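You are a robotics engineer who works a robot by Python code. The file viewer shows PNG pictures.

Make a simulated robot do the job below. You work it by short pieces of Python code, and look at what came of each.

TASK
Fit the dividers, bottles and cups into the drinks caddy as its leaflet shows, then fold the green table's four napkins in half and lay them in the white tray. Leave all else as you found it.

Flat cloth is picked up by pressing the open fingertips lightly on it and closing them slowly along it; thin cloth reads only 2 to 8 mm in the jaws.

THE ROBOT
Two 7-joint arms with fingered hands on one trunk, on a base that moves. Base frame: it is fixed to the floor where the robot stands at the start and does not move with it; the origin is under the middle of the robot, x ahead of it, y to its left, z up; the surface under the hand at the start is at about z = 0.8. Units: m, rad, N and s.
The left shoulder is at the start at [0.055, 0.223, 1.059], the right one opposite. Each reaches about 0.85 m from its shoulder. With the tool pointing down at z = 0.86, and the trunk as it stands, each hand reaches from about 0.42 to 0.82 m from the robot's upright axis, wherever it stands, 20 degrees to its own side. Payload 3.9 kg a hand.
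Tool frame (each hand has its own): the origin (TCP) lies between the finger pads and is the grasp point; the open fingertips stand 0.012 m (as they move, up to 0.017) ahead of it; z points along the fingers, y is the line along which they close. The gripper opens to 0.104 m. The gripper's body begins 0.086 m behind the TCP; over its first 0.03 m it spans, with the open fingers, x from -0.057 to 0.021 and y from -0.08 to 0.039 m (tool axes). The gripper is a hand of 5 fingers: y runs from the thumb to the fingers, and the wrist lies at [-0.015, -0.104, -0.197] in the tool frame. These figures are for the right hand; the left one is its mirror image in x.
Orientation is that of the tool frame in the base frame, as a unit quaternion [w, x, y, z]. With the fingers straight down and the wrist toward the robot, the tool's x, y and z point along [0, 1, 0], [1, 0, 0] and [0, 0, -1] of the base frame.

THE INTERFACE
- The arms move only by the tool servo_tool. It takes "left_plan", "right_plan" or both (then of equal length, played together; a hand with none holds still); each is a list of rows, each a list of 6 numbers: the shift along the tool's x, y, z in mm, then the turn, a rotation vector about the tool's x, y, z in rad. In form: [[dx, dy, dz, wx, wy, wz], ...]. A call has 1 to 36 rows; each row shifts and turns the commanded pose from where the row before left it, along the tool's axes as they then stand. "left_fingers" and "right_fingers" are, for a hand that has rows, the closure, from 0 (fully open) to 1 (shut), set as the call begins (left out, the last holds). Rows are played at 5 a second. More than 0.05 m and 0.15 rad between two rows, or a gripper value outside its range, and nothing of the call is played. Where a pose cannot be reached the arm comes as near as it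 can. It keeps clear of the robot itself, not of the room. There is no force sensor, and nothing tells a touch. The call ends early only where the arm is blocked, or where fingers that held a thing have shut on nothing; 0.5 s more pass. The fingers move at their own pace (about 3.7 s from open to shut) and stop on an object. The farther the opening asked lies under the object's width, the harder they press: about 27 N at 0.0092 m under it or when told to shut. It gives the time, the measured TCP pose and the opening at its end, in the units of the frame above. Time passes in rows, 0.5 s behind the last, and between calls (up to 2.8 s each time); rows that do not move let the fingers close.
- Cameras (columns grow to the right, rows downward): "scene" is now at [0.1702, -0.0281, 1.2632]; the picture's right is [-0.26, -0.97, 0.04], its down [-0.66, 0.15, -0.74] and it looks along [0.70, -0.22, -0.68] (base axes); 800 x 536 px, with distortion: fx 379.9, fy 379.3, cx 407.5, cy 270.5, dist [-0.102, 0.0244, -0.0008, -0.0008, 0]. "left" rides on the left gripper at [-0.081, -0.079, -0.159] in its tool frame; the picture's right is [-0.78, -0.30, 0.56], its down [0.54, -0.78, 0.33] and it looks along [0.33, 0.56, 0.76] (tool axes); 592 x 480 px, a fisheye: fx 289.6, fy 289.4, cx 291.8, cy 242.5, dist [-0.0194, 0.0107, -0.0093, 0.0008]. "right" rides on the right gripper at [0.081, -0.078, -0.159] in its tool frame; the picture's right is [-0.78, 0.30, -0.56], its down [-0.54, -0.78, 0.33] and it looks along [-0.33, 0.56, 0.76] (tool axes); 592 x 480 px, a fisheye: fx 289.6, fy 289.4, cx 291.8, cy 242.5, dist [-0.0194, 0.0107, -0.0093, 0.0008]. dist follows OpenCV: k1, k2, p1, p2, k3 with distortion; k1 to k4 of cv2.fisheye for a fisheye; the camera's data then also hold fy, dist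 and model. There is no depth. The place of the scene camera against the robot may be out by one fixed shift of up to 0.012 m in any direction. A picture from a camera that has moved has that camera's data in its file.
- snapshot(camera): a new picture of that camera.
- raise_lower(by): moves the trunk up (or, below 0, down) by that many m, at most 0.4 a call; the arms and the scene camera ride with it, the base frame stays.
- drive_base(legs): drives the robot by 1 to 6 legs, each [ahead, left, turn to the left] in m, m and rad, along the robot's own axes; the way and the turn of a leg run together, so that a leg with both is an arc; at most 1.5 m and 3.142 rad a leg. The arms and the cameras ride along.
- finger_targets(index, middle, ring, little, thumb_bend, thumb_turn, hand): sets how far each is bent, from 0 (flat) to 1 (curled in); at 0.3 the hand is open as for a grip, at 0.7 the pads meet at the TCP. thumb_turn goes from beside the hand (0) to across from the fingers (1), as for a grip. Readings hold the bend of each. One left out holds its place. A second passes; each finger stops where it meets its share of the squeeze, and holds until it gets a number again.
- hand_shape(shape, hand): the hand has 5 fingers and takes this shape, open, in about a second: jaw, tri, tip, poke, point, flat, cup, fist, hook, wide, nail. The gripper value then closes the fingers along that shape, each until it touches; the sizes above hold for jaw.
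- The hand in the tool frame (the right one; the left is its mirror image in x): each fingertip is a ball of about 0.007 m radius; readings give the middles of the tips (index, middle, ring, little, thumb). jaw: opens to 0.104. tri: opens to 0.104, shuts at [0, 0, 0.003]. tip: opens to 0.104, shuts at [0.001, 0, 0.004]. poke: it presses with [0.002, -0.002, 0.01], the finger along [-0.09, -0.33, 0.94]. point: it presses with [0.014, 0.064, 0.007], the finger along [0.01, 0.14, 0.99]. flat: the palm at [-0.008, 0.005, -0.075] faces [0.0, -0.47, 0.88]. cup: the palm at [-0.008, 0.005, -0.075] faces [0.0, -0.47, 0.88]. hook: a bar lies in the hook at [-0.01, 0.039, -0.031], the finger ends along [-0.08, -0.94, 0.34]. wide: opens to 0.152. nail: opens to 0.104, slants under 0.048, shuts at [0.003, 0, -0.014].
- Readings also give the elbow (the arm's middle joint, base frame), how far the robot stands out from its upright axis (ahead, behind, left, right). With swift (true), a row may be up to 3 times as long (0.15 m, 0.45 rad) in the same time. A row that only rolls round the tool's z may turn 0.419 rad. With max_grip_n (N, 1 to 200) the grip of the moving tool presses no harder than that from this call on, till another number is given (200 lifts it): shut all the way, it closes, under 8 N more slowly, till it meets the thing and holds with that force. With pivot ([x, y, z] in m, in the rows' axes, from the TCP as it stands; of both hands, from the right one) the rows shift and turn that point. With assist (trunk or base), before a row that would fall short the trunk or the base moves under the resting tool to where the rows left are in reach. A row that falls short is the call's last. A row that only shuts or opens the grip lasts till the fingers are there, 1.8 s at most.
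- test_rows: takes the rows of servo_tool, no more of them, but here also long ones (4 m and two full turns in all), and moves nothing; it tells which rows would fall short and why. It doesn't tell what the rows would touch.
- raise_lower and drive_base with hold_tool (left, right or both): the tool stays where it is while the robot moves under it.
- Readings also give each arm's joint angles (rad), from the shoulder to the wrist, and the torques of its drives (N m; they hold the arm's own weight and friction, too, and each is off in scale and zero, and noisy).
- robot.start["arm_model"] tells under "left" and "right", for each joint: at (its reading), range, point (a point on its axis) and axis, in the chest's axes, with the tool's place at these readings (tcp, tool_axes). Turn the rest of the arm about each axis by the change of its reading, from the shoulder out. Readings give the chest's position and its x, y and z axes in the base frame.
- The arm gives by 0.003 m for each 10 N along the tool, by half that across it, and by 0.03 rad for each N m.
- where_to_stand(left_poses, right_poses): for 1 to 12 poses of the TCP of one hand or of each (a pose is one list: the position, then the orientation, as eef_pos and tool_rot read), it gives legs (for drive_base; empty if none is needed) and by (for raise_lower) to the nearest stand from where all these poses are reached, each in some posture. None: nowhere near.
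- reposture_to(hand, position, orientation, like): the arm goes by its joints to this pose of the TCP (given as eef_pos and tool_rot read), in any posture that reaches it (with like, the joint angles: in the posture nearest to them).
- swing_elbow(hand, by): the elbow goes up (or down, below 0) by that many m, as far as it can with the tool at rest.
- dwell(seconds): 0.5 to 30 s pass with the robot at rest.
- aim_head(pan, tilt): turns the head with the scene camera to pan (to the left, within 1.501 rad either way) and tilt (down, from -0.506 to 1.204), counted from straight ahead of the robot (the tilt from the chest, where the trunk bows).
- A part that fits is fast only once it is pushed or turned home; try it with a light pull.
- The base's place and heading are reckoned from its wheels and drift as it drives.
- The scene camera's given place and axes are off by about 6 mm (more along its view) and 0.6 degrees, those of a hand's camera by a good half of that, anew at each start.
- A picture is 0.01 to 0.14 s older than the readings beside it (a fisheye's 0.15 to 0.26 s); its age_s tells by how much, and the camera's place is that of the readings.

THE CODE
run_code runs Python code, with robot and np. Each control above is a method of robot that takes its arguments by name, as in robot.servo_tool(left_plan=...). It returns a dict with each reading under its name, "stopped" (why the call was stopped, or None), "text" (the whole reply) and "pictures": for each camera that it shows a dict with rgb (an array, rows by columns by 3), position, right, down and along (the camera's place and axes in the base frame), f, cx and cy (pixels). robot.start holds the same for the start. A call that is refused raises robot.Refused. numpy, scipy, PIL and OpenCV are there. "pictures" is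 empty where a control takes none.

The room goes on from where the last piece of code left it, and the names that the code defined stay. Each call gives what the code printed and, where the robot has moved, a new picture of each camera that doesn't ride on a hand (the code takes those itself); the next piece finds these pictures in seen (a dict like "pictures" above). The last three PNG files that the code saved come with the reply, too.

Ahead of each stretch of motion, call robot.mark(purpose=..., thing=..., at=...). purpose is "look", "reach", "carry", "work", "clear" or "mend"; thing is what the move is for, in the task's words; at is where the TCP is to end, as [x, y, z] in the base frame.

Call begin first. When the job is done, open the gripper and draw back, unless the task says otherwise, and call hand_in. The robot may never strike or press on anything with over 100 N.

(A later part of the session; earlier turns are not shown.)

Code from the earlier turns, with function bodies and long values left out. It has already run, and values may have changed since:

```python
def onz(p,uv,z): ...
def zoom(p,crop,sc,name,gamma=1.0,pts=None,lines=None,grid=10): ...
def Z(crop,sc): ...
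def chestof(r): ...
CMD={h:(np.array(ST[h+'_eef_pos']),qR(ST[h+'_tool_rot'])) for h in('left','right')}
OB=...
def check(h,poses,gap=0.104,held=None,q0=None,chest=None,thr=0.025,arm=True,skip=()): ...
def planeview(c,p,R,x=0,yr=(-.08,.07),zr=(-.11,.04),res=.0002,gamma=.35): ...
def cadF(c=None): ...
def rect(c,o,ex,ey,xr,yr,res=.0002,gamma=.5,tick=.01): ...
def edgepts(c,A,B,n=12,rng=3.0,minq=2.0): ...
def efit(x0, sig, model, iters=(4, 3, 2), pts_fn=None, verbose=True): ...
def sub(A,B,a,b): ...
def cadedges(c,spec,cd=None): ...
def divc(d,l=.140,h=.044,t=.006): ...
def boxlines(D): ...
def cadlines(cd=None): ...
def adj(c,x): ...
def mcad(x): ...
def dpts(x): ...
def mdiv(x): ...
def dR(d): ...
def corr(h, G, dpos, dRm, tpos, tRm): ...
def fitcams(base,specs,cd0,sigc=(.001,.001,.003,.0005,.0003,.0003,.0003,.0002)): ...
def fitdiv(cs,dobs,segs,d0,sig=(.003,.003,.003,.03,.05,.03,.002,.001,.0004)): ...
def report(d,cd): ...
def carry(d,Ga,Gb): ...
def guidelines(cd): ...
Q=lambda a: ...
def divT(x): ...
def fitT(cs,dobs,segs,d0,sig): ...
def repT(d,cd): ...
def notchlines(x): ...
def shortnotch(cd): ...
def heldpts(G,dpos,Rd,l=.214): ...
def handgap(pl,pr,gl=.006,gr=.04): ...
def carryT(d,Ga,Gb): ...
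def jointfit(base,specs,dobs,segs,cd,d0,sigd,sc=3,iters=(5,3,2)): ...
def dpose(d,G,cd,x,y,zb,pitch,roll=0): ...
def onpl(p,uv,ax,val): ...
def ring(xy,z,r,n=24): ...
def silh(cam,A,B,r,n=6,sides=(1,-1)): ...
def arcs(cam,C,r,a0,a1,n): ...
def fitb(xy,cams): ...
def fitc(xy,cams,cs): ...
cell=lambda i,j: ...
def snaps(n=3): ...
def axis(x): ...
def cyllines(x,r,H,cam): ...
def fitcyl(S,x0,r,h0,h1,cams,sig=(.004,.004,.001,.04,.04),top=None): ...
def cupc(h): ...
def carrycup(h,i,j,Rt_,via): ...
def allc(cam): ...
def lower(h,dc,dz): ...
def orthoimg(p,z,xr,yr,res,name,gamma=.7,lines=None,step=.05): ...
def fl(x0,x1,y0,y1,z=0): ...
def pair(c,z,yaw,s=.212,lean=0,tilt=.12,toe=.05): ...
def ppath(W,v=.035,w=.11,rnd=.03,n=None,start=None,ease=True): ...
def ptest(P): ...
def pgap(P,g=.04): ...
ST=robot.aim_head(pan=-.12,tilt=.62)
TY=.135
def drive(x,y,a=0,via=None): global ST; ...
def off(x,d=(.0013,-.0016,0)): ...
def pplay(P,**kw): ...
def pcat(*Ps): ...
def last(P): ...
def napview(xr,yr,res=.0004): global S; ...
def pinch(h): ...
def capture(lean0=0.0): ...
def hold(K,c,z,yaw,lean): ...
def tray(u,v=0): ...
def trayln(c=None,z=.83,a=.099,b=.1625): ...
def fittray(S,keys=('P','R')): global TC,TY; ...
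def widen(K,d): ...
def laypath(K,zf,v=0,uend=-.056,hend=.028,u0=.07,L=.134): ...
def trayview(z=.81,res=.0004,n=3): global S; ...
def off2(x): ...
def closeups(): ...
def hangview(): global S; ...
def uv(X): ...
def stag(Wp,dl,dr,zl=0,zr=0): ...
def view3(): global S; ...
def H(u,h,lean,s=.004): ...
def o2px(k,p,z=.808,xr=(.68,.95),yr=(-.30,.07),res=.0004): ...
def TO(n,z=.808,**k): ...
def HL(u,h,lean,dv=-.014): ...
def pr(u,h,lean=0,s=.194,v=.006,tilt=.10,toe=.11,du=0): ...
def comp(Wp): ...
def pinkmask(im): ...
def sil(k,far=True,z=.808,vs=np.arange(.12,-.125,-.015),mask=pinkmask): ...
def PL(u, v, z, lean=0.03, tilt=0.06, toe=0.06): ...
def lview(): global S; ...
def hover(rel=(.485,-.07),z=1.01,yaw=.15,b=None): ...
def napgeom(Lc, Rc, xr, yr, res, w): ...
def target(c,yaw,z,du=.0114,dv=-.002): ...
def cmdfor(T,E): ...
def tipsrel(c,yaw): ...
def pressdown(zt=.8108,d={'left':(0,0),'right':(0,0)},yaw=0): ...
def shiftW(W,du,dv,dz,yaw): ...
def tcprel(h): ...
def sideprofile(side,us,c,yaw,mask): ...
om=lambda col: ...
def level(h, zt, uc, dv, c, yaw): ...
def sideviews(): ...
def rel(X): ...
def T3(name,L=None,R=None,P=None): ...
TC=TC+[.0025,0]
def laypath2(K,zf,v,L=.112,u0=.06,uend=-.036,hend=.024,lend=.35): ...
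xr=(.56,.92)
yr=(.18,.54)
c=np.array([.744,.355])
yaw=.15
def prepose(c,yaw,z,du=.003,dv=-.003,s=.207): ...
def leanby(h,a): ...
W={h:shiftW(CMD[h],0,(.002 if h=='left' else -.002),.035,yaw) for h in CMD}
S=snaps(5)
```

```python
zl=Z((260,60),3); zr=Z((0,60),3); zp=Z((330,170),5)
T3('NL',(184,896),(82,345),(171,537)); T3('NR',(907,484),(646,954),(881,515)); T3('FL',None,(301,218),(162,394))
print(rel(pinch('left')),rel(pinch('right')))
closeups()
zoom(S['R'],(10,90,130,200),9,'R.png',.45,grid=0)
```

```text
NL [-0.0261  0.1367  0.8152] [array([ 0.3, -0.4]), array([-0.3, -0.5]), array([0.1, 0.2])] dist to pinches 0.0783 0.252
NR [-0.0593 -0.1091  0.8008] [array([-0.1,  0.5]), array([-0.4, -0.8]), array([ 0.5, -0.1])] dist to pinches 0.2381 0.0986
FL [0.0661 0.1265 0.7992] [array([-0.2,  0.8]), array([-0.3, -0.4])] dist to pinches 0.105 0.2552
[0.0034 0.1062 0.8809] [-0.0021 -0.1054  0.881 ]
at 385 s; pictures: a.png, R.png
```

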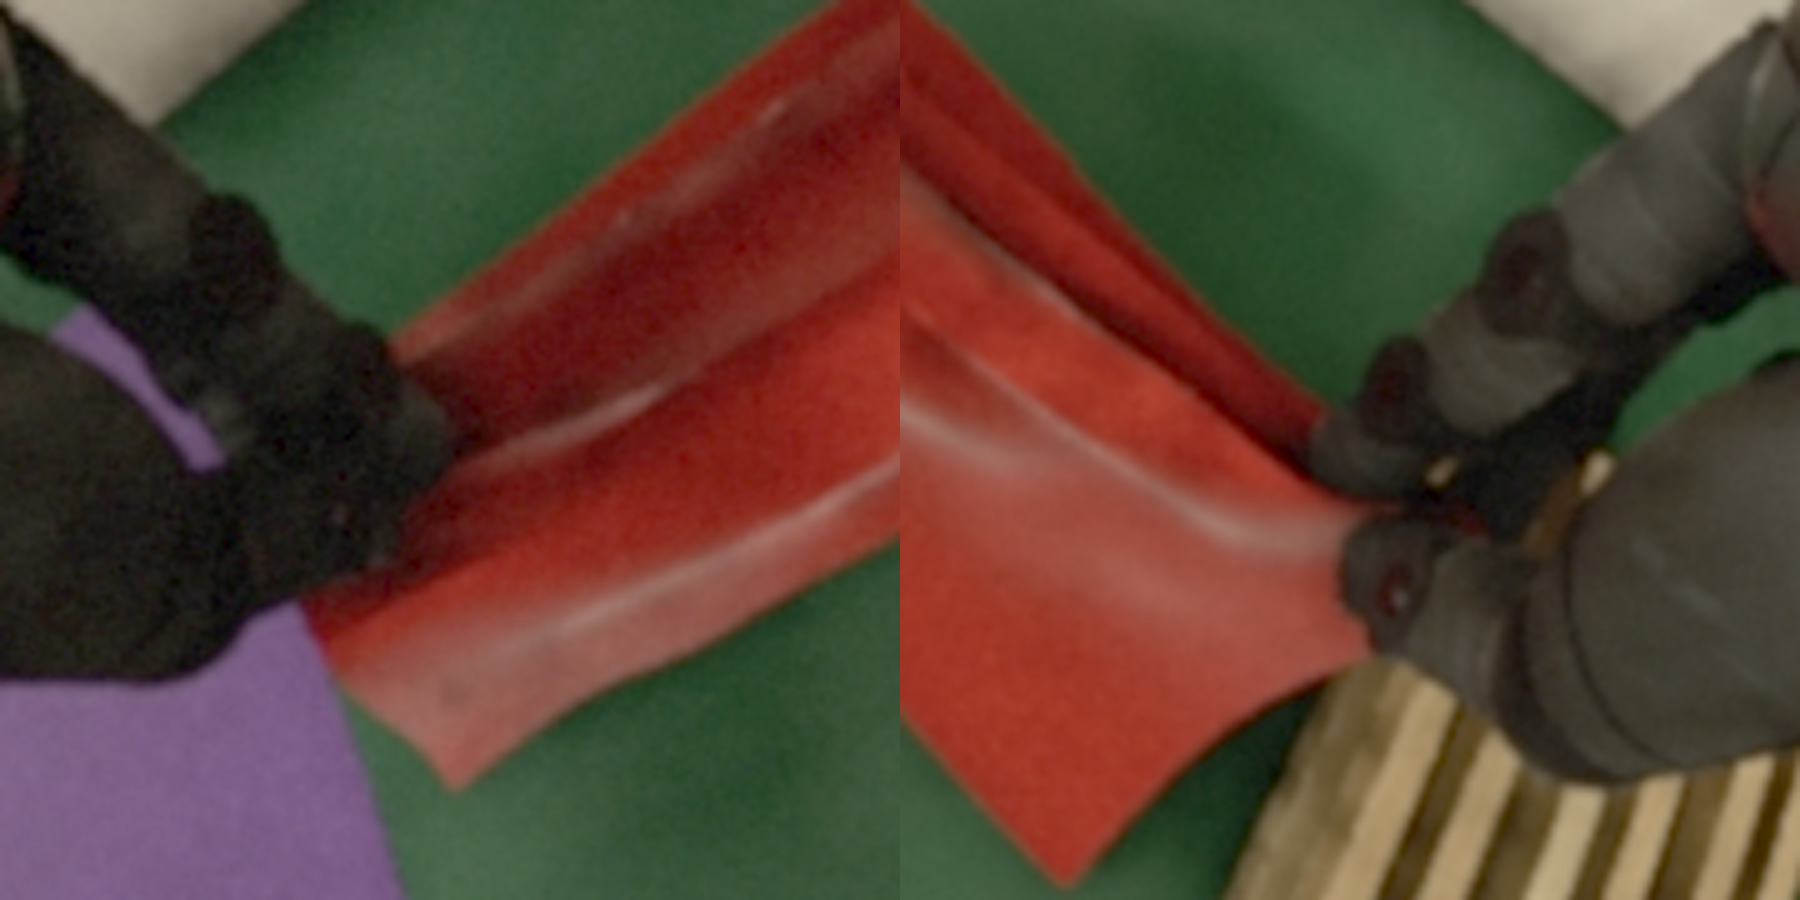

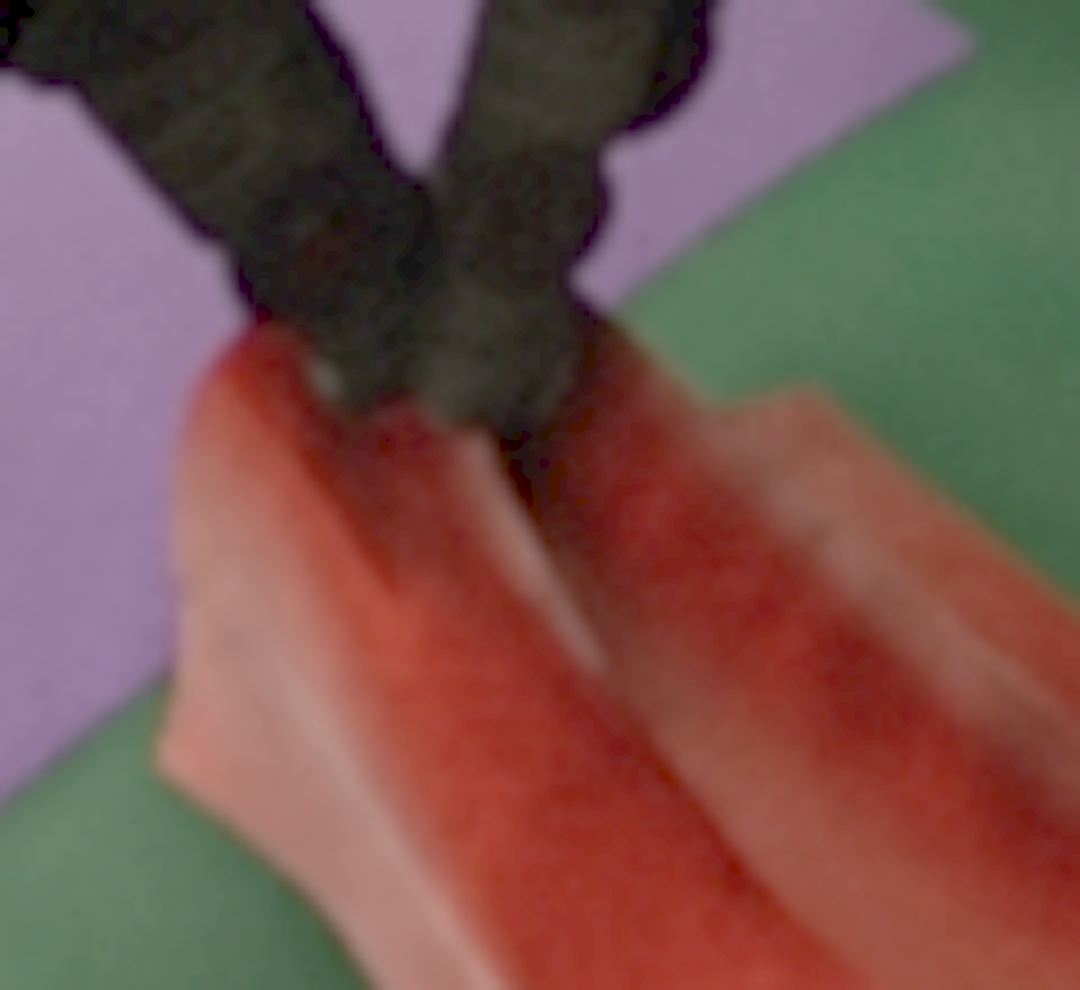

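```python
K,c0,y0=capture(.01)
b=np.array(ST['robot x, y, heading'])
cc=b[:2]+[.63,-.12]
W=[hold(K,c0[:2],.94,y0,.1),hold(K,cc,.985,TY,.35)]
P=ppath(W,v=.022,w=.07)
check('left',P['left'],gap=.005,thr=.05,skip=('table','rack'));check('right',P['right'],gap=.005,thr=.05,skip=('table','rack')); t_=ptest(P); print(len(P['left']),pgap(P,.005),t_[:60]); assert t_.startswith('every')
ch=chestof(ST)
for h in CMD:
    for f in(.25,.5,.75,1):
        d=np.r_[(np.array([.137,.03])-b[:2])*f,0]; q=check(h,[(P[h][-1][0]+d,P[h][-1][1])],gap=.005,thr=.05,chest=(ch[0]+d,ch[1]),skip=('table',))
```

```text
pinch centre [0.7446 0.3555 0.881 ] yaw 0.124 sep 0.2116
left 8 rows; close: {} ik err 0.0000 q [ 2.05  0.21 -1.72  1.62  0.87 -1.38  1.59] elbow [0.4506 0.7497 1.1574]
right 8 rows; close: {('shelf', 'wrist'): (0.0168, 2), ('shelf', 'arm'): (0.027, 2), ('shelf2', 'wrist'): (0.0164, 2), ('shelf2', 'arm'): (0.0267, 2), ('shelf', 'palm'): (0.045, 5), ('shelf2', 'palm'): (0.0451, 5)} ik err 0.0000 q [-0.68  2.31  0.76  1.68  1.39 -0.43  0.77] elbow [0.3352 0.019  1.2022]
8 0.028 every row is in reach
left fingertips at the last pose, as n
left 1 rows; close: {} ik err 0.0000 q [ 2.03  0.21 -1.7   1.62  0.86 -1.39  1.57] elbow [0.464  0.6415 1.153 ]
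left 1 rows; close: {} ik err 0.0000 q [ 2.03  0.21 -1.7   1.62  0.86 -1.39  1.57] elbow [0.4761 0.5326 1.153 ]
left 1 rows; close: {('shelf', 'palm'): (0.0464, 0), ('shelf2', 'palm'): (0.0471, 0)} ik err 0.0000 q [ 2.03  0.21 -1.7   1.62  0.86 -1.39  1.57] elbow [0.4883 0.4238 1.153 ]
left 1 rows; close: {('shelf', 'palm'): (0.0467, 0), ('shelf2', 'palm'): (0.0477, 0)} ik err 0.0000 q [ 2.03  0.21 -1.7   1.62  0.86 -1.39  1.57] elbow [0.5004 0.3149 1.153 ]
right 1 rows; close: {('shelf', 'wrist'): (0.0416, 0), ('shelf', 'palm'): (0.0352, 0), ('shelf2', 'wrist'): (0.0422, 0), ('shelf2', 'palm'): (0.0361, 0)} ik err 0.0002 q [-0.76  2.26  0.89  1.68  1.36 -0.5   0.73] elbow [ 0.3492 -0.0993  1.1829]
right 1 rows; close: {('shelf', 'wrist'): (0.042, 0), ('shelf', 'palm'): (0.0354, 0), ('shelf2', 'wrist'): (0.0431, 0), ('shelf2', 'palm'): (0.0366, 0)} ik err 0.0002 q [-0.76  2.26  0.89  1.68  1.36 -0.5   0.73] elbow [ 0.3614 -0.2082  1.1829]
right 1 rows; close: {('shelf', 'wrist'): (0.0424, 0), ('shelf', 'palm'): (0.0356, 0), ('shelf2', 'wrist'): (0.0439, 0), ('shelf2', 'palm'): (0.037, 0)} ik err 0.0002 q [-0.76  2.26  0.89  1.68  1.36 -0.5   0.73] elbow [ 0.3735 -0.317   1.1829]
right 1 rows; close: {('shelf', 'wrist'): (0.0427, 0), ('shelf', 'palm'): (0.0358, 0), ('shelf2', 'wrist'): (0.0448, 0), ('shelf2', 'palm'): (0.0375, 0)} ik err 0.0002 q [-0.76  2.26  0.89  1.68  1.36 -0.5   0.73] elbow [ 0.3857 -0.4259  1.1829]
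at 385 s; pictures: scene
```

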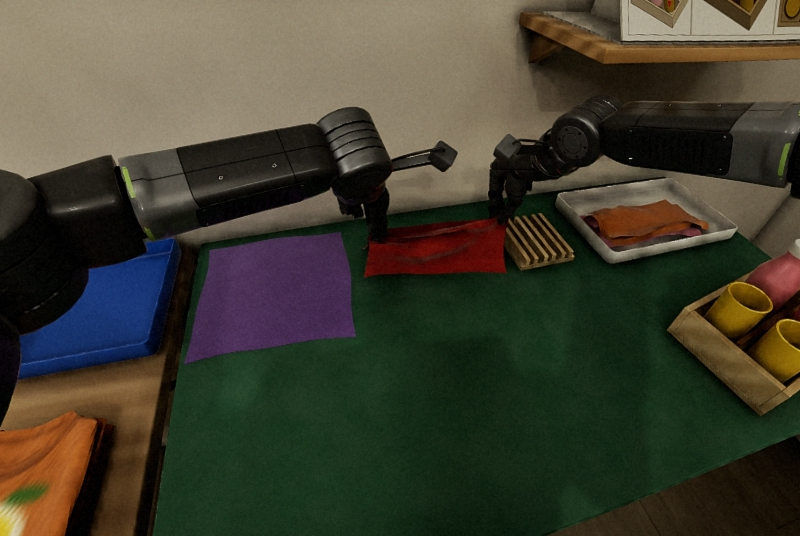

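```python
OB0=dict(OB)
def shiftOB(d):
    for k,f in OB0.items():
        if k in('tray','rack','table'): continue
        OB[k]=(lambda f:(lambda X:f(X-np.r_[d,0])))(f)
shiftOB(np.array([.004,.015]))
cc=b[:2]+[.615,-.12]
W=[hold(K,c0[:2]+[-.006,0],.92,y0,.2),hold(K,cc,.985,TY,.42)]
P=ppath(W,v=.02,w=.07)
check('left',P['left'],gap=.005,thr=.05,skip=('table','rack'));check('right',P['right'],gap=.005,thr=.05,skip=('table','rack')); t_=ptest(P); print(len(P['left']),pgap(P,.005),t_[:60]); assert t_.startswith('every')
for h in CMD:
    for f in(.25,.5,.75,1):
        d=np.r_[(np.array([.137,.03])-b[:2])*f,0]; q=check(h,[(P[h][-1][0]+d,P[h][-1][1])],gap=.005,thr=.05,chest=(ch[0]+d,ch[1]),skip=('table',))
```

```text
left 9 rows; close: {} ik err 0.0000 q [ 2.05  0.22 -1.73  1.72  0.79 -1.43  1.67] elbow [0.4499 0.7528 1.1577]
right 9 rows; close: {('shelf', 'wrist'): (0.0313, 0), ('shelf', 'arm'): (0.0414, 0), ('shelf2', 'wrist'): (0.0317, 0), ('shelf2', 'arm'): (0.0417, 0)} ik err 0.0001 q [-0.68  2.23  0.79  1.8   1.11 -0.44  0.98] elbow [0.3207 0.0006 1.1888]
9 0.0279 every row is in reach
left fingertips at the last pose, as n
left 1 rows; close: {} ik err 0.0001 q [ 2.03  0.23 -1.71  1.72  0.77 -1.45  1.65] elbow [0.4638 0.6449 1.1517]
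left 1 rows; close: {} ik err 0.0001 q [ 2.03  0.23 -1.71  1.72  0.77 -1.45  1.65] elbow [0.4759 0.5361 1.1517]
left 1 rows; close: {} ik err 0.0001 q [ 2.03  0.23 -1.71  1.72  0.77 -1.45  1.65] elbow [0.4881 0.4272 1.1517]
left 1 rows; close: {} ik err 0.0001 q [ 2.03  0.23 -1.71  1.72  0.77 -1.45  1.65] elbow [0.5002 0.3184 1.1517]
right 1 rows; close: {} ik err 0.0002 q [-0.84  2.16  1.03  1.79  1.12 -0.55  0.86] elbow [ 0.336  -0.1212  1.155 ]
right 1 rows; close: {} ik err 0.0002 q [-0.84  2.16  1.03  1.79  1.12 -0.55  0.86] elbow [ 0.3482 -0.23    1.155 ]
right 1 rows; close: {} ik err 0.0002 q [-0.84  2.16  1.03  1.79  1.12 -0.55  0.86] elbow [ 0.3603 -0.3389  1.155 ]
right 1 rows; close: {} ik err 0.0002 q [-0.84  2.16  1.03  1.79  1.12 -0.55  0.86] elbow [ 0.3725 -0.4477  1.155 ]
at 385 s; pictures: scene
```

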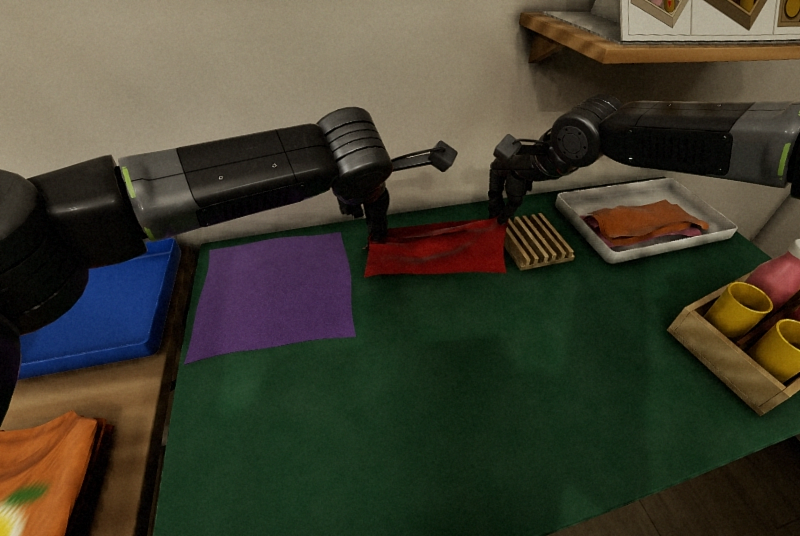

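```python
robot.mark(purpose='carry',thing='red napkin',at=P['right'][-1][0].tolist())
pplay(P)
print({k:ST[k] for k in ST if 'fingertips' in k or 'gap' in k})
```

```text
left pos [0.6853 0.4504 0.9873] err mm [-0.1  0.4  0. ] rot err [-0.003  0.006 -0.004] gap 0.0 elbow [0.446, 0.755, 1.164] 
   q [2.08, 0.227, -1.749, 1.73, 0.817, -1.417, 1.676] tq [17.17, 2.2, 4.54, -2.17, -1.03, -0.68, -0.23]
right pos [0.7241 0.2427 0.9887] err mm [-0.4  2.1  1.1] rot err [-0.     0.    -0.007] gap 0.0 elbow [0.319, 0.003, 1.191] 
   q [-0.661, 2.236, 0.787, 1.806, 1.107, -0.454, 1.005] tq [13.72, 3.87, 6.19, -3.6, -0.55, 0.14, -0.08]
{'left_finger_gap': 0.0, 'left_fingertips': [[-0.0093, 0.0004, 0.0038], [0.0089, 0.0097, 0.0036], [0.0256, -0.004, -0.0658], [0.0374, -0.0061, -0.0706], [0.0003, -0.0033, 0.0023]], 'right_finger_gap': 0.0, 'right_fingertips': [[0.0093, 0.0005, 0.0035], [-0.0105, 0.0026, 0.0011], [-0.0252, -0.0041, -0.066], [-0.0367, -0.0058, -0.0711], [0.0008, -0.0105, 0.0014]]}
at 388 s; pictures: scene
```

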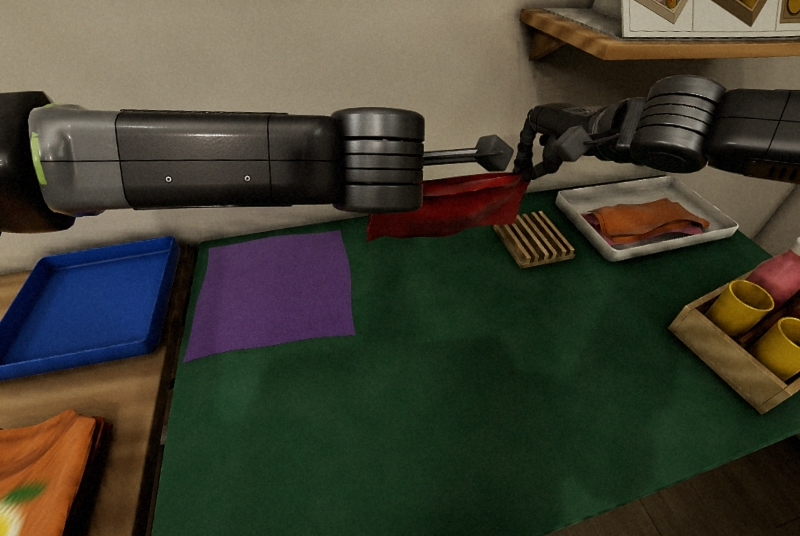

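```python
hangview()
```

```text
at 388 s; pictures: L.png, R.png, P.png
```

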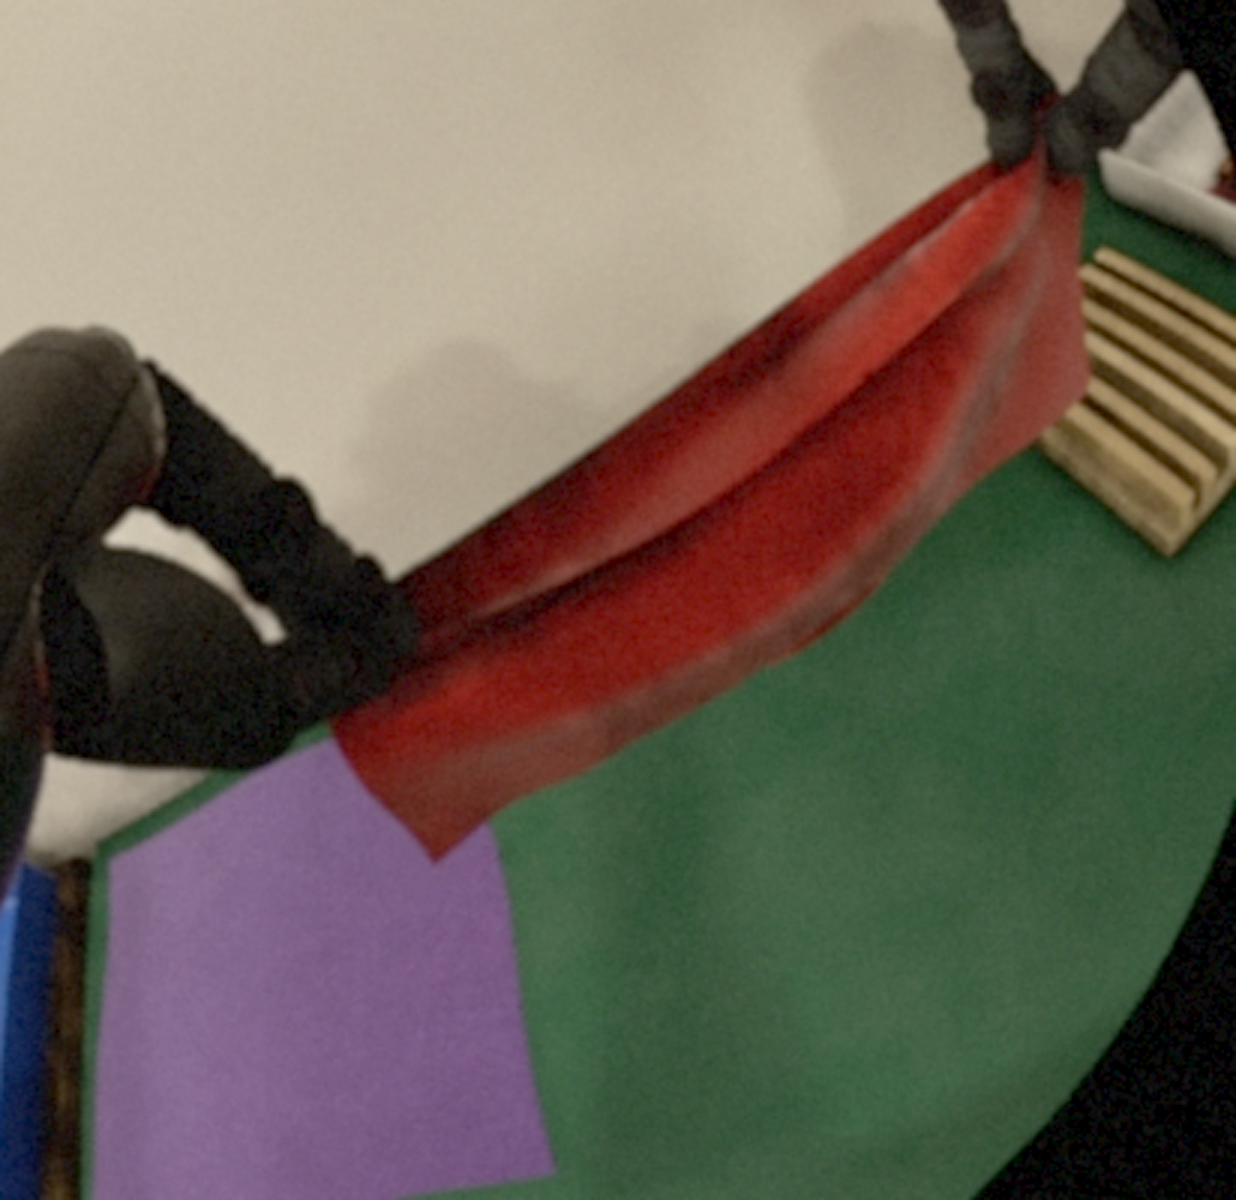

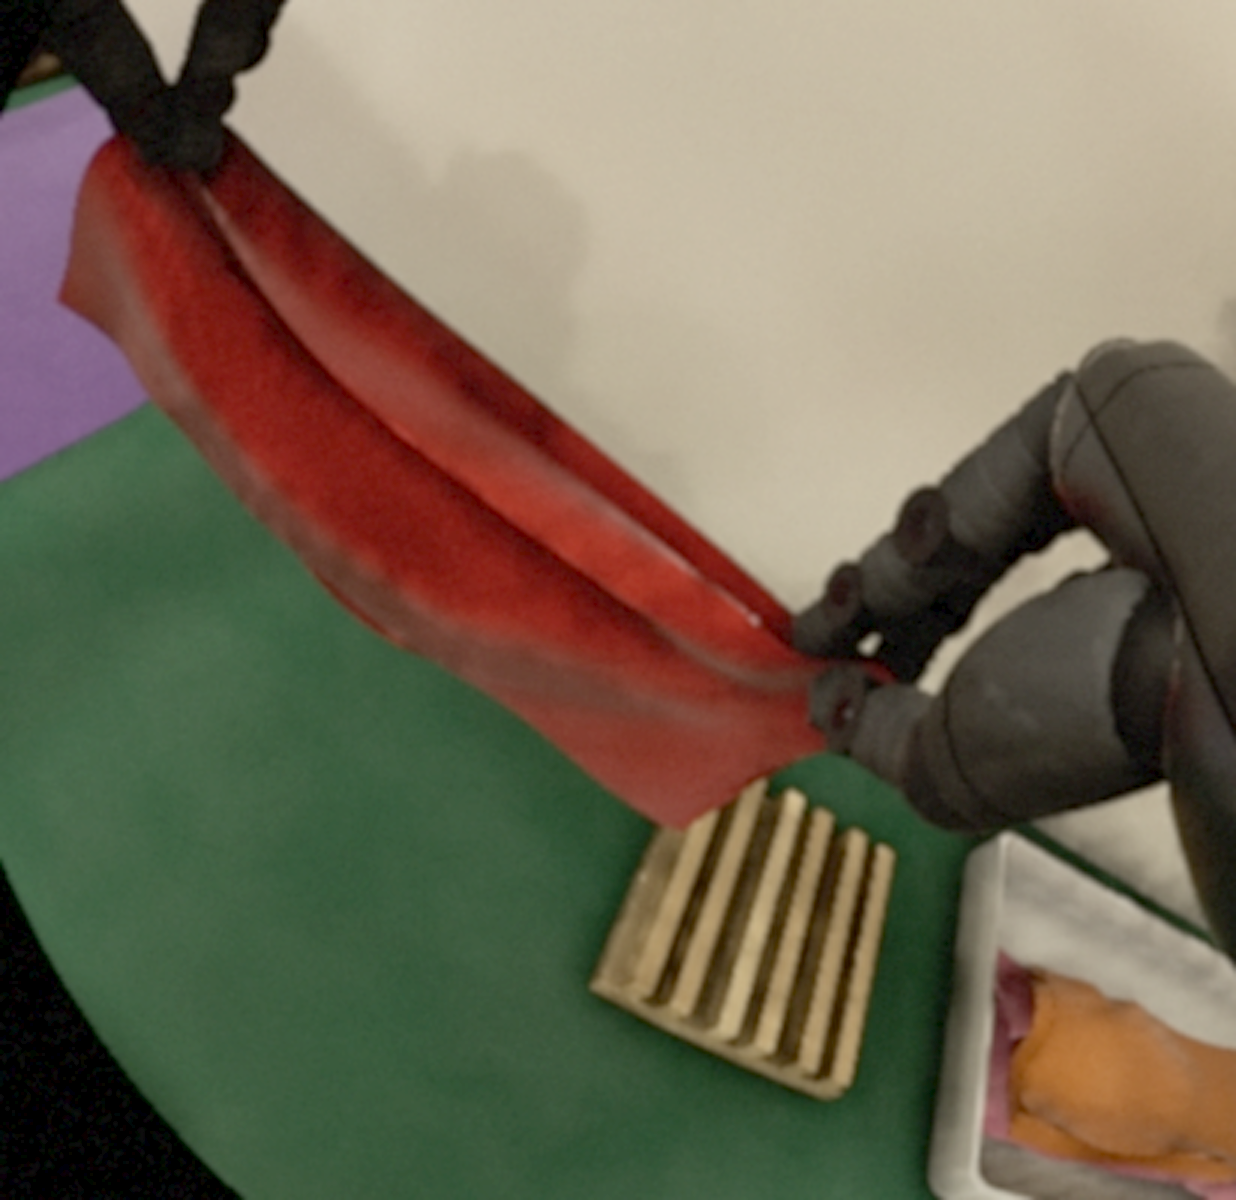

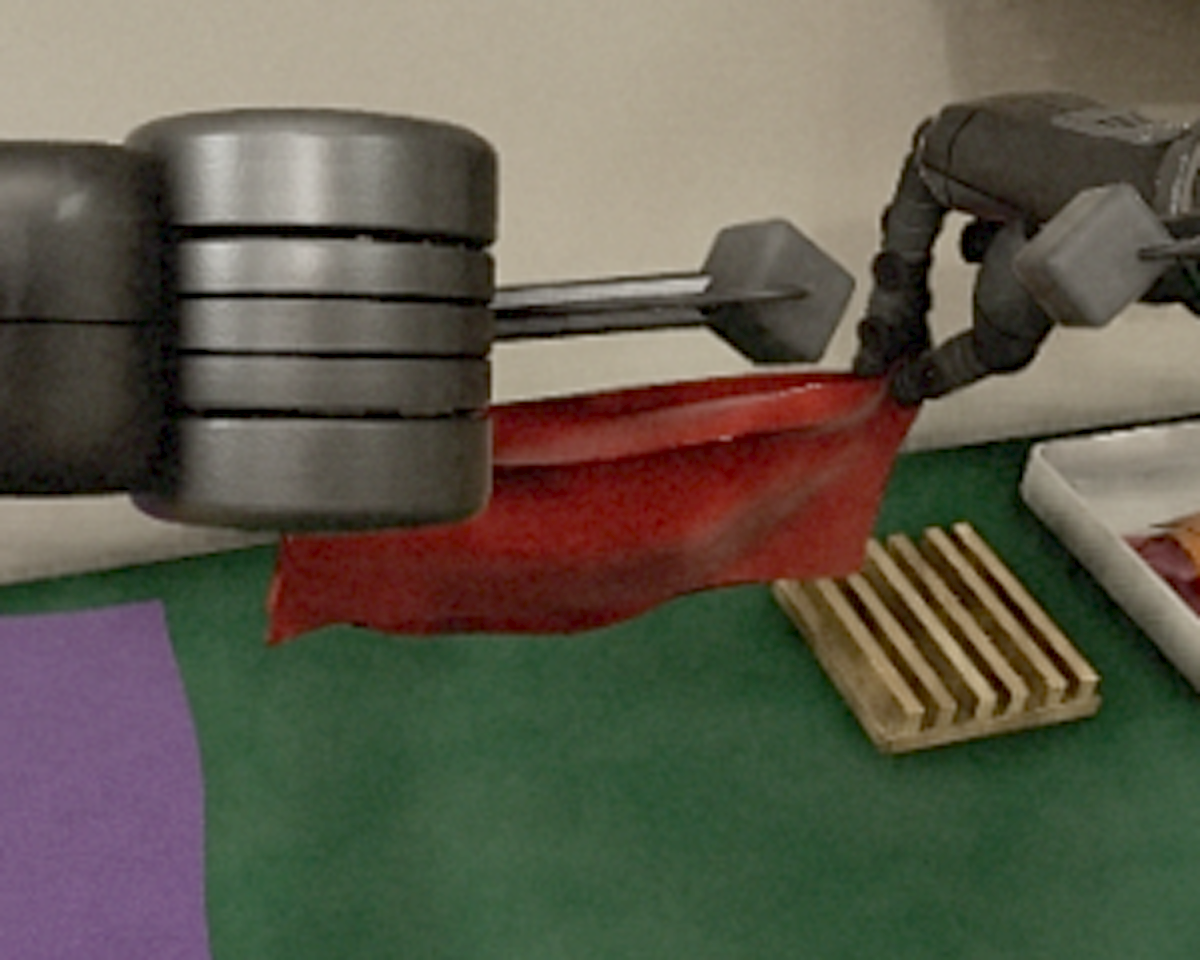

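```python
zl=Z((180,80),3); zr=Z((0,80),3); zp=Z((300,80),4)
c=(pinch('left')+pinch('right'))[:2]/2; yaw=TY
T3('NL',(436,863),(58,299),(270,645)); T3('NR',(1088,392),(676,831),(862,573))
print(rel(pinch('left')),rel(pinch('right')))
for z in(.86,.87,.88,.89,.90): print(z,rel(onz(S['P'],zp(266,608),z)))
S=snaps(8)
zoom(S['P'],(350,190,430,260),12,'P.png',.45,grid=0)
```

```text
NL [-0.0135  0.1326  0.913 ] [array([ 0.8, -0. ]), array([-0.2, -0.1]), array([-0.3, -0.2])] dist to pinches 0.078 0.2494
NR [ 0.0079 -0.1158  0.8826] [array([ 1.1, -0.9]), array([0.3, 0. ]), array([-1. ,  0.3])] dist to pinches 0.2441 0.1034
[-0.      0.1057  0.9849] [ 0.     -0.1057  0.9852]
Traceback (most recent call last):
  File "code297", line 5, in <module>
    for z in(.86,.87,.88,.89,.90): print(z,rel(onz(S['P'],zp(266,608),z)))
                                           ~~~^^^^^^^^^^^^^^^^^^^^^^^^^^^
  File "code262", line 2, in rel
    def rel(X): return np.r_[rz(yaw)[:2,:2].T@(X[:2]-c),X[2]].round(4)
                                               ~~~~~^~
ValueError: operands could not be broadcast together with shapes (1,3) (2,)
at 388 s; pictures: none, as the robot has not moved
```

```python
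for z in(.86,.87,.88,.89,.90): print(z,rel(np.ravel(onz(S['P'],zp(266,608),z))))
S=snaps(8)
zoom(S['P'],(350,190,430,260),12,'P.png',.45,grid=0)
```

```text
0.86 [0.0725 0.1217 0.86  ]
0.87 [0.0602 0.1233 0.87  ]
0.88 [0.0478 0.1248 0.88  ]
0.89 [0.0354 0.1264 0.89  ]
0.9 [0.023 0.128 0.9  ]
at 388 s; pictures: P.png
```

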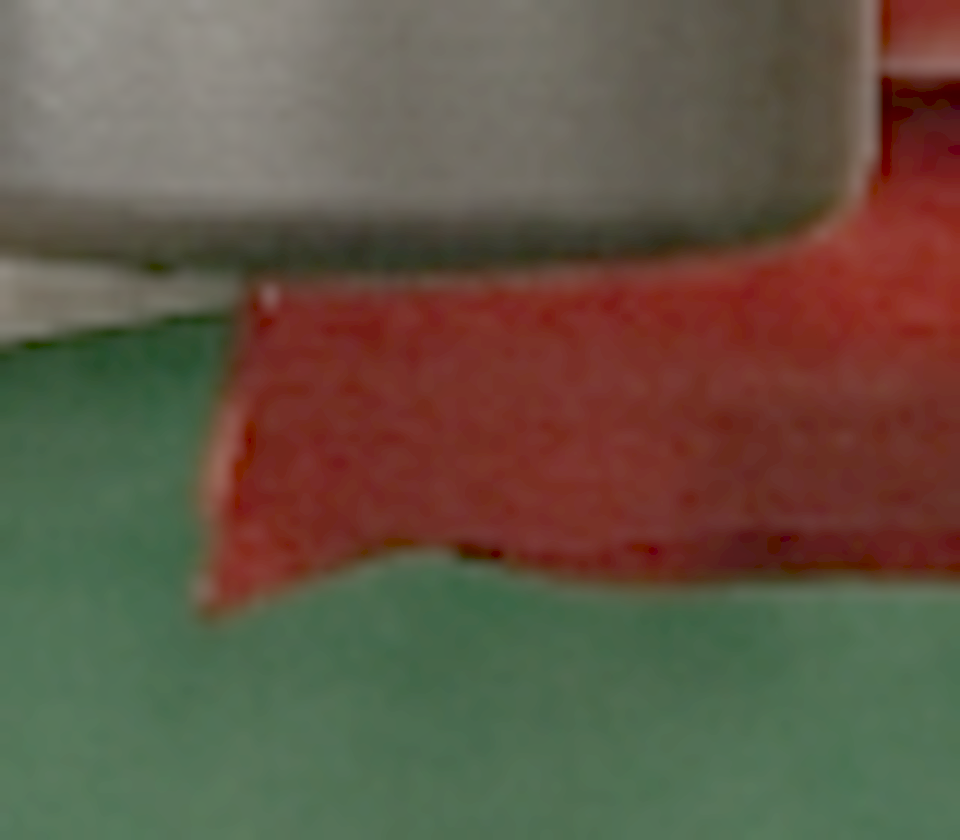

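```python
robot.mark(purpose='carry',thing='red napkin',at=[.77,-.195,.988])
drive(.143,.015,0)
print({k:ST[k] for k in ST if 'fingertips' in k or 'gap' in k})
```

```text
None [0.1351, 0.0196, 0.004] [0.1562, 0.0211, 1.062]
left pos [ 0.7326 -0.0057  0.9875] err mm [-0.1  0.4  0. ] rot err [-0.003  0.006 -0.004] gap 0.0 elbow [0.498, 0.301, 1.1639] 
   q [2.08, 0.23, -1.749, 1.731, 0.819, -1.415, 1.676] tq [17.16, 1.57, 4.54, -2.16, -1.07, -0.74, -0.24]
right pos [ 0.7683 -0.2138  0.9893] err mm [-0.4  2.1  1.1] rot err [-0.     0.    -0.007] gap 0.0 elbow [0.361, -0.45, 1.191] 
   q [-0.661, 2.236, 0.787, 1.808, 1.107, -0.454, 1.005] tq [13.88, 3.7, 6.16, -4.28, -0.56, 0.16, -0.08]
{'left_finger_gap': 0.0, 'left_fingertips': [[-0.0093, 0.0004, 0.0038], [0.0089, 0.0097, 0.0036], [0.0256, -0.004, -0.0658], [0.0374, -0.0061, -0.0706], [0.0003, -0.0033, 0.0023]], 'right_finger_gap': 0.0, 'right_fingertips': [[0.0093, 0.0005, 0.0035], [-0.0105, 0.0026, 0.0011], [-0.0252, -0.0041, -0.066], [-0.0367, -0.0058, -0.0711], [0.0008, -0.0105, 0.0014]]}
at 391 s; pictures: scene
```

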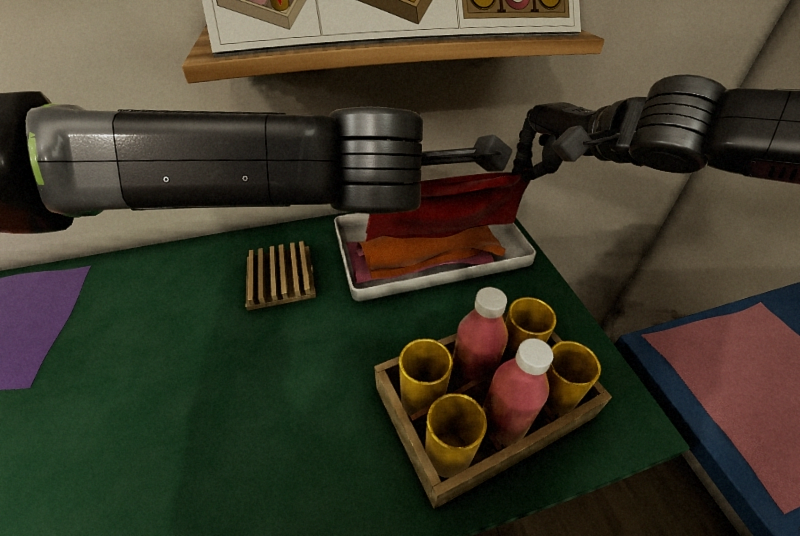

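```python
hangview()
zoom(S['P'],(320,150,580,330),5,'P.png',.6,grid=0,lines=trayln())
```

```text
at 391 s; pictures: L.png, R.png, P.png
```

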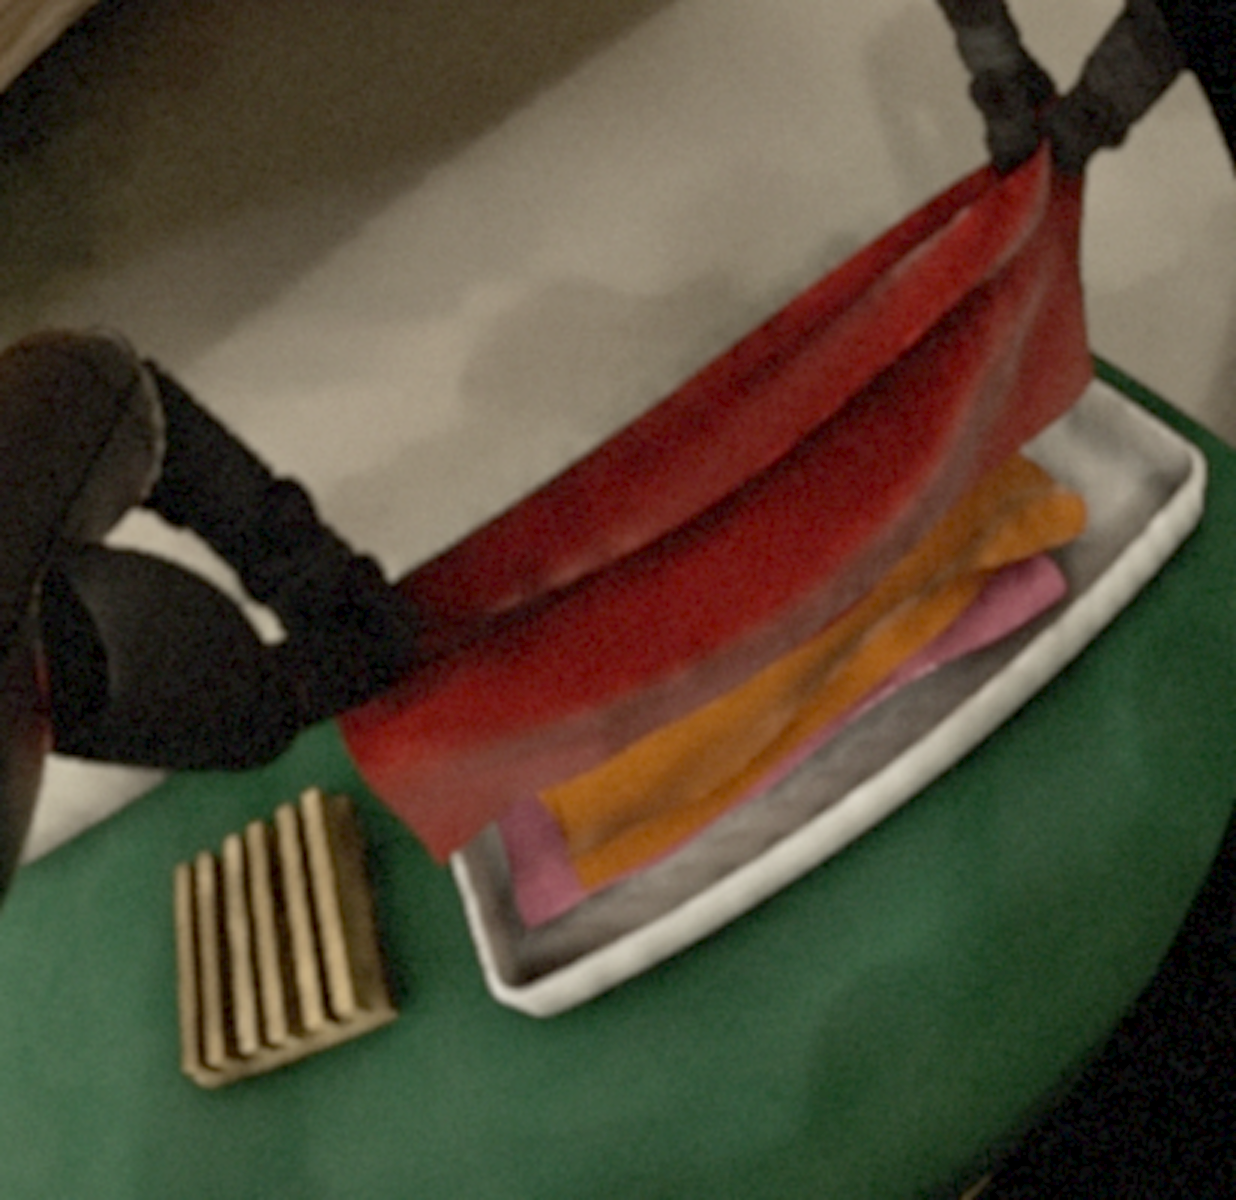

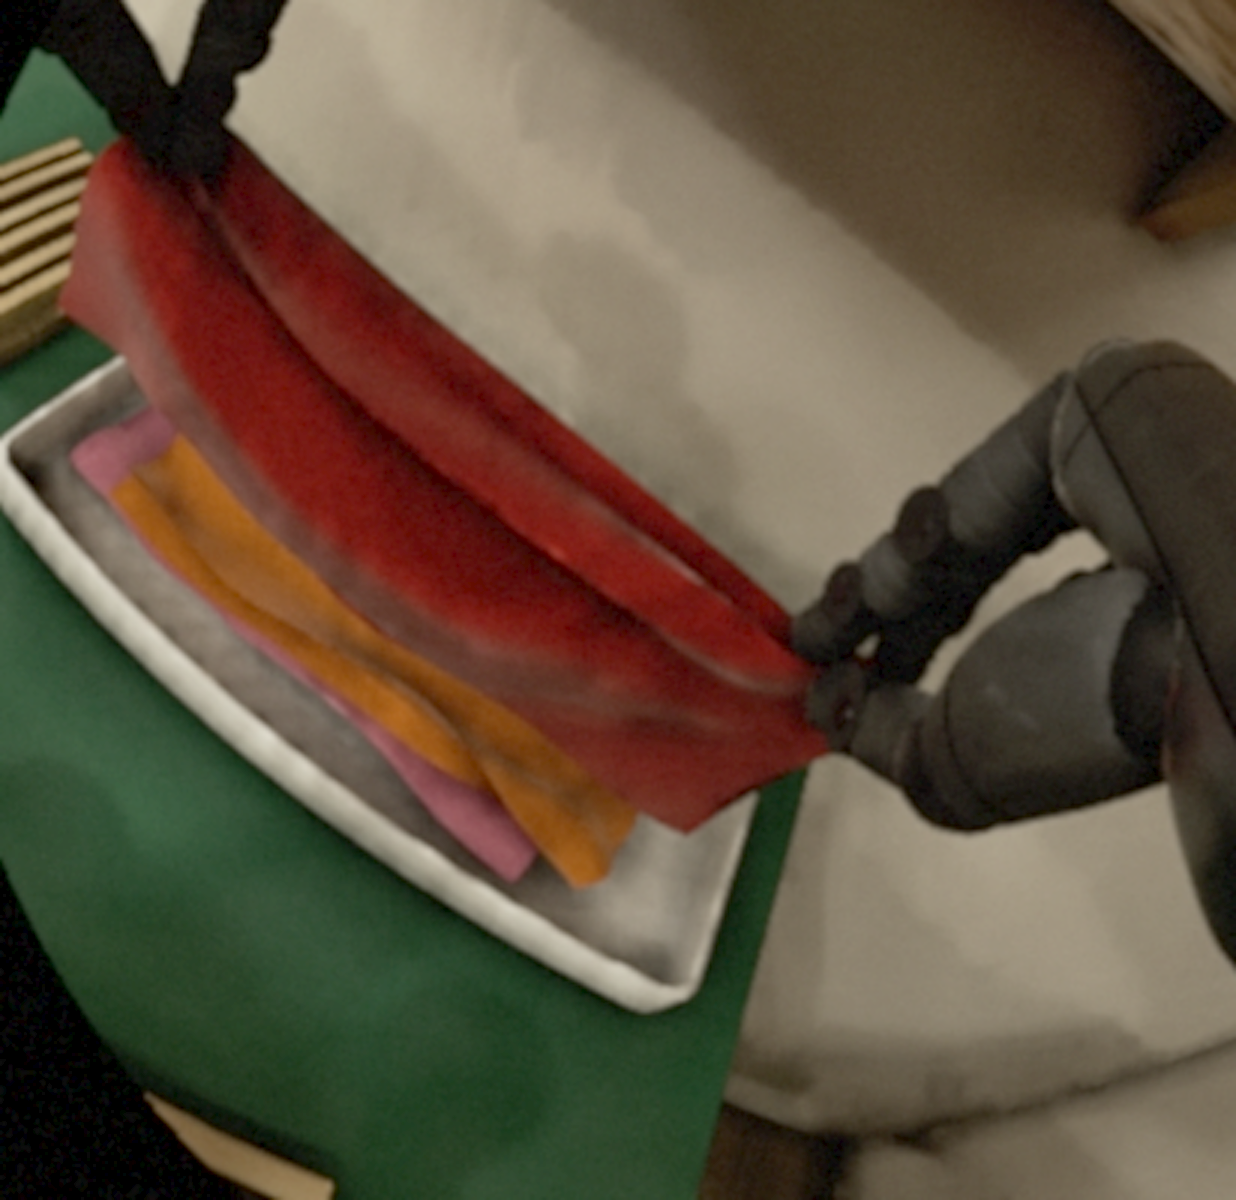

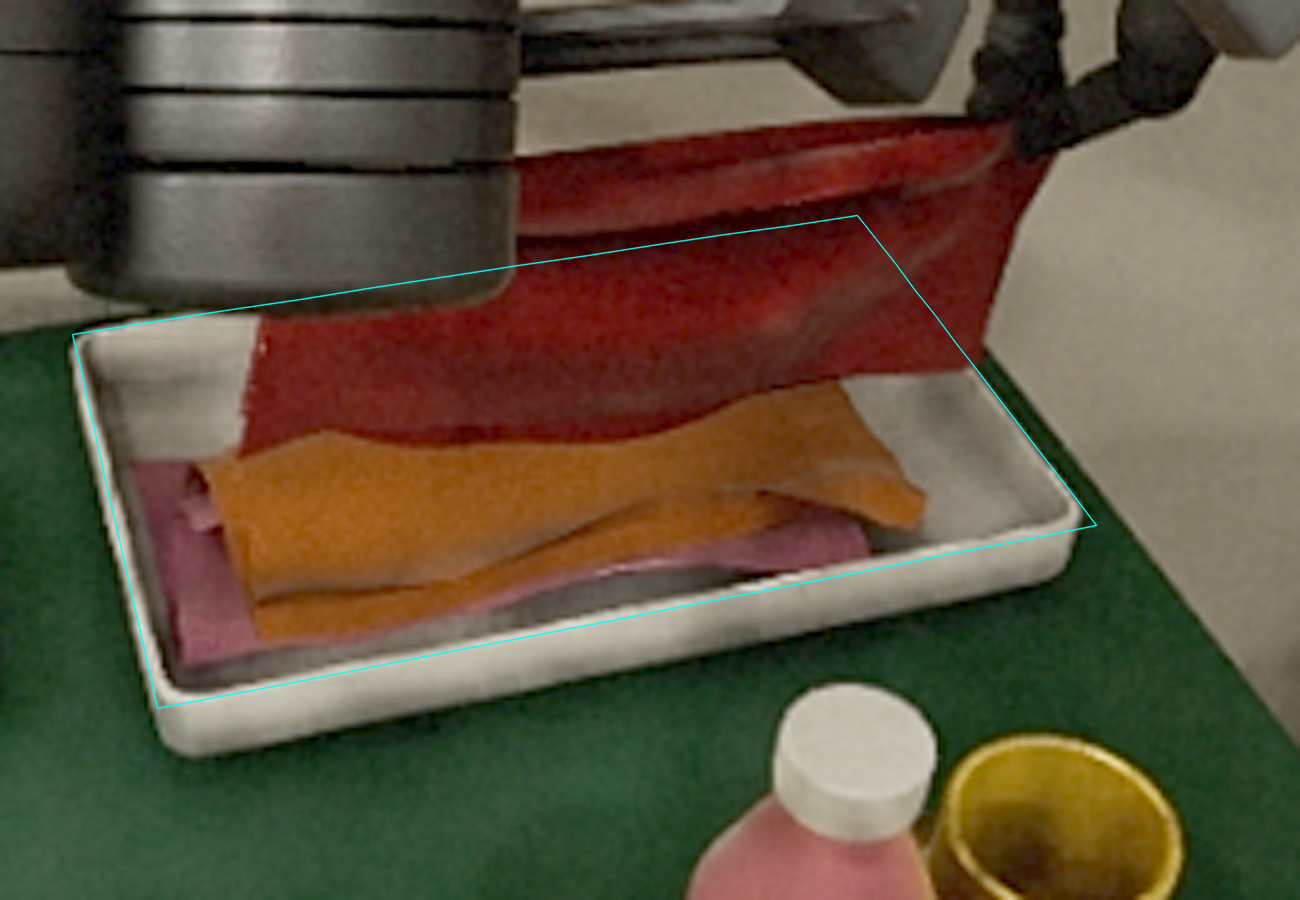

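```python
TCold=TC.copy(); fittray(S); TC=TC+[.0025,0]; print(TC-TCold,TY)
K,c0,y0=capture(.42); print(uv(c0))
v=.0
W=[hold(K,tray(u,v),z,TY,l) for u,z,l in[(-.088,.958,.22),(-.075,.941,.18),(-.035,.927,.18),(.008,.899,.15),(.038,.868,.09),(.049,.846,.05)]]
P=ppath(W,v=.014,w=.06,rnd=.012)
check('left',P['left'],gap=.016,thr=.045,skip=('table',));check('right',P['right'],gap=.016,thr=.045,skip=('table',)); t_=ptest(P); print(len(P['left']),pgap(P,.005),t_[:300])
for i,(p,R) in enumerate(P['left']): print(i,uv((p+P['right'][i][0])/2).round(3),end='; ')
```

```text
n 22 rms 0.59
tray [ 0.8194 -0.0957  0.1694] [0.0003 0.0003 0.0028]
[-0.0003  0.0015] 0.1693703027796006
pinch centre [ 0.7498 -0.1101  0.9855] yaw 0.145 sep 0.2112
[-0.0734 -0.0021  0.9855]
left 19 rows; close: {('shelf', 'wrist'): (0.0293, 13), ('shelf2', 'wrist'): (0.0304, 13), ('shelf', 'arm'): (0.0394, 13), ('shelf2', 'arm'): (0.0405, 13), ('tray', 'fing'): (0.0241, 18)} ik err 0.0000 q [ 1.77  0.06 -1.73  0.92  1.1  -1.06  1.14] elbow [0.5214 0.2454 1.0669]
right 19 rows; close: {('shelf', 'wrist'): (0.0186, 12), ('shelf2', 'wrist'): (0.0203, 12), ('shelf', 'arm'): (0.0286, 12), ('shelf2', 'arm'): (0.0303, 12), ('wall', 'fing'): (0.023, 18), ('tray', 'fing'): (0.0206, 18), ('tray', 'thumb'): (0.0431, 18)} ik err 0.0417 q [-1.13  2.55  0.94  1.16  1.87 -0.44  0.23] elbow [ 0.4678 -0.3706  1.1221]
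19 0.0278 right hand would fall short: row 15, 16, 17, 18, 19 (row 15: joint 1, 2 at its end (1 is at the shoulder); short by 0.007 m and 0.017 rad; another posture of the arm reaches the last pose; with assist the robot looks for a place from which the rows are in reach)
left fingertips at the last pose, as 
0 [-0.074 -0.003  0.985]; 1 [-0.078 -0.002  0.978]; 2 [-0.081 -0.002  0.971]; 3 [-0.085 -0.001  0.963]; 4 [-0.08  -0.001  0.952]; 5 [-0.071 -0.001  0.943]; 6 [-0.059 -0.001  0.938]; 7 [-0.046 -0.001  0.934]; 8 [-0.034 -0.001  0.929]; 9 [-0.023 -0.001  0.922]; 10 [-0.011 -0.001  0.915]; 11 [-0.    -0.001  0.907]; 12 [ 0.01  -0.001  0.9  ]; 13 [ 0.02  -0.001  0.89 ]; 14 [ 0.029 -0.001  0.881]; 15 [ 0.038 -0.001  0.871]; 16 [ 0.045 -0.001  0.86 ]; 17 [ 0.049 -0.001  0.852]; 18 [ 0.051 -0.001  0.848];
at 391 s; pictures: scene
```

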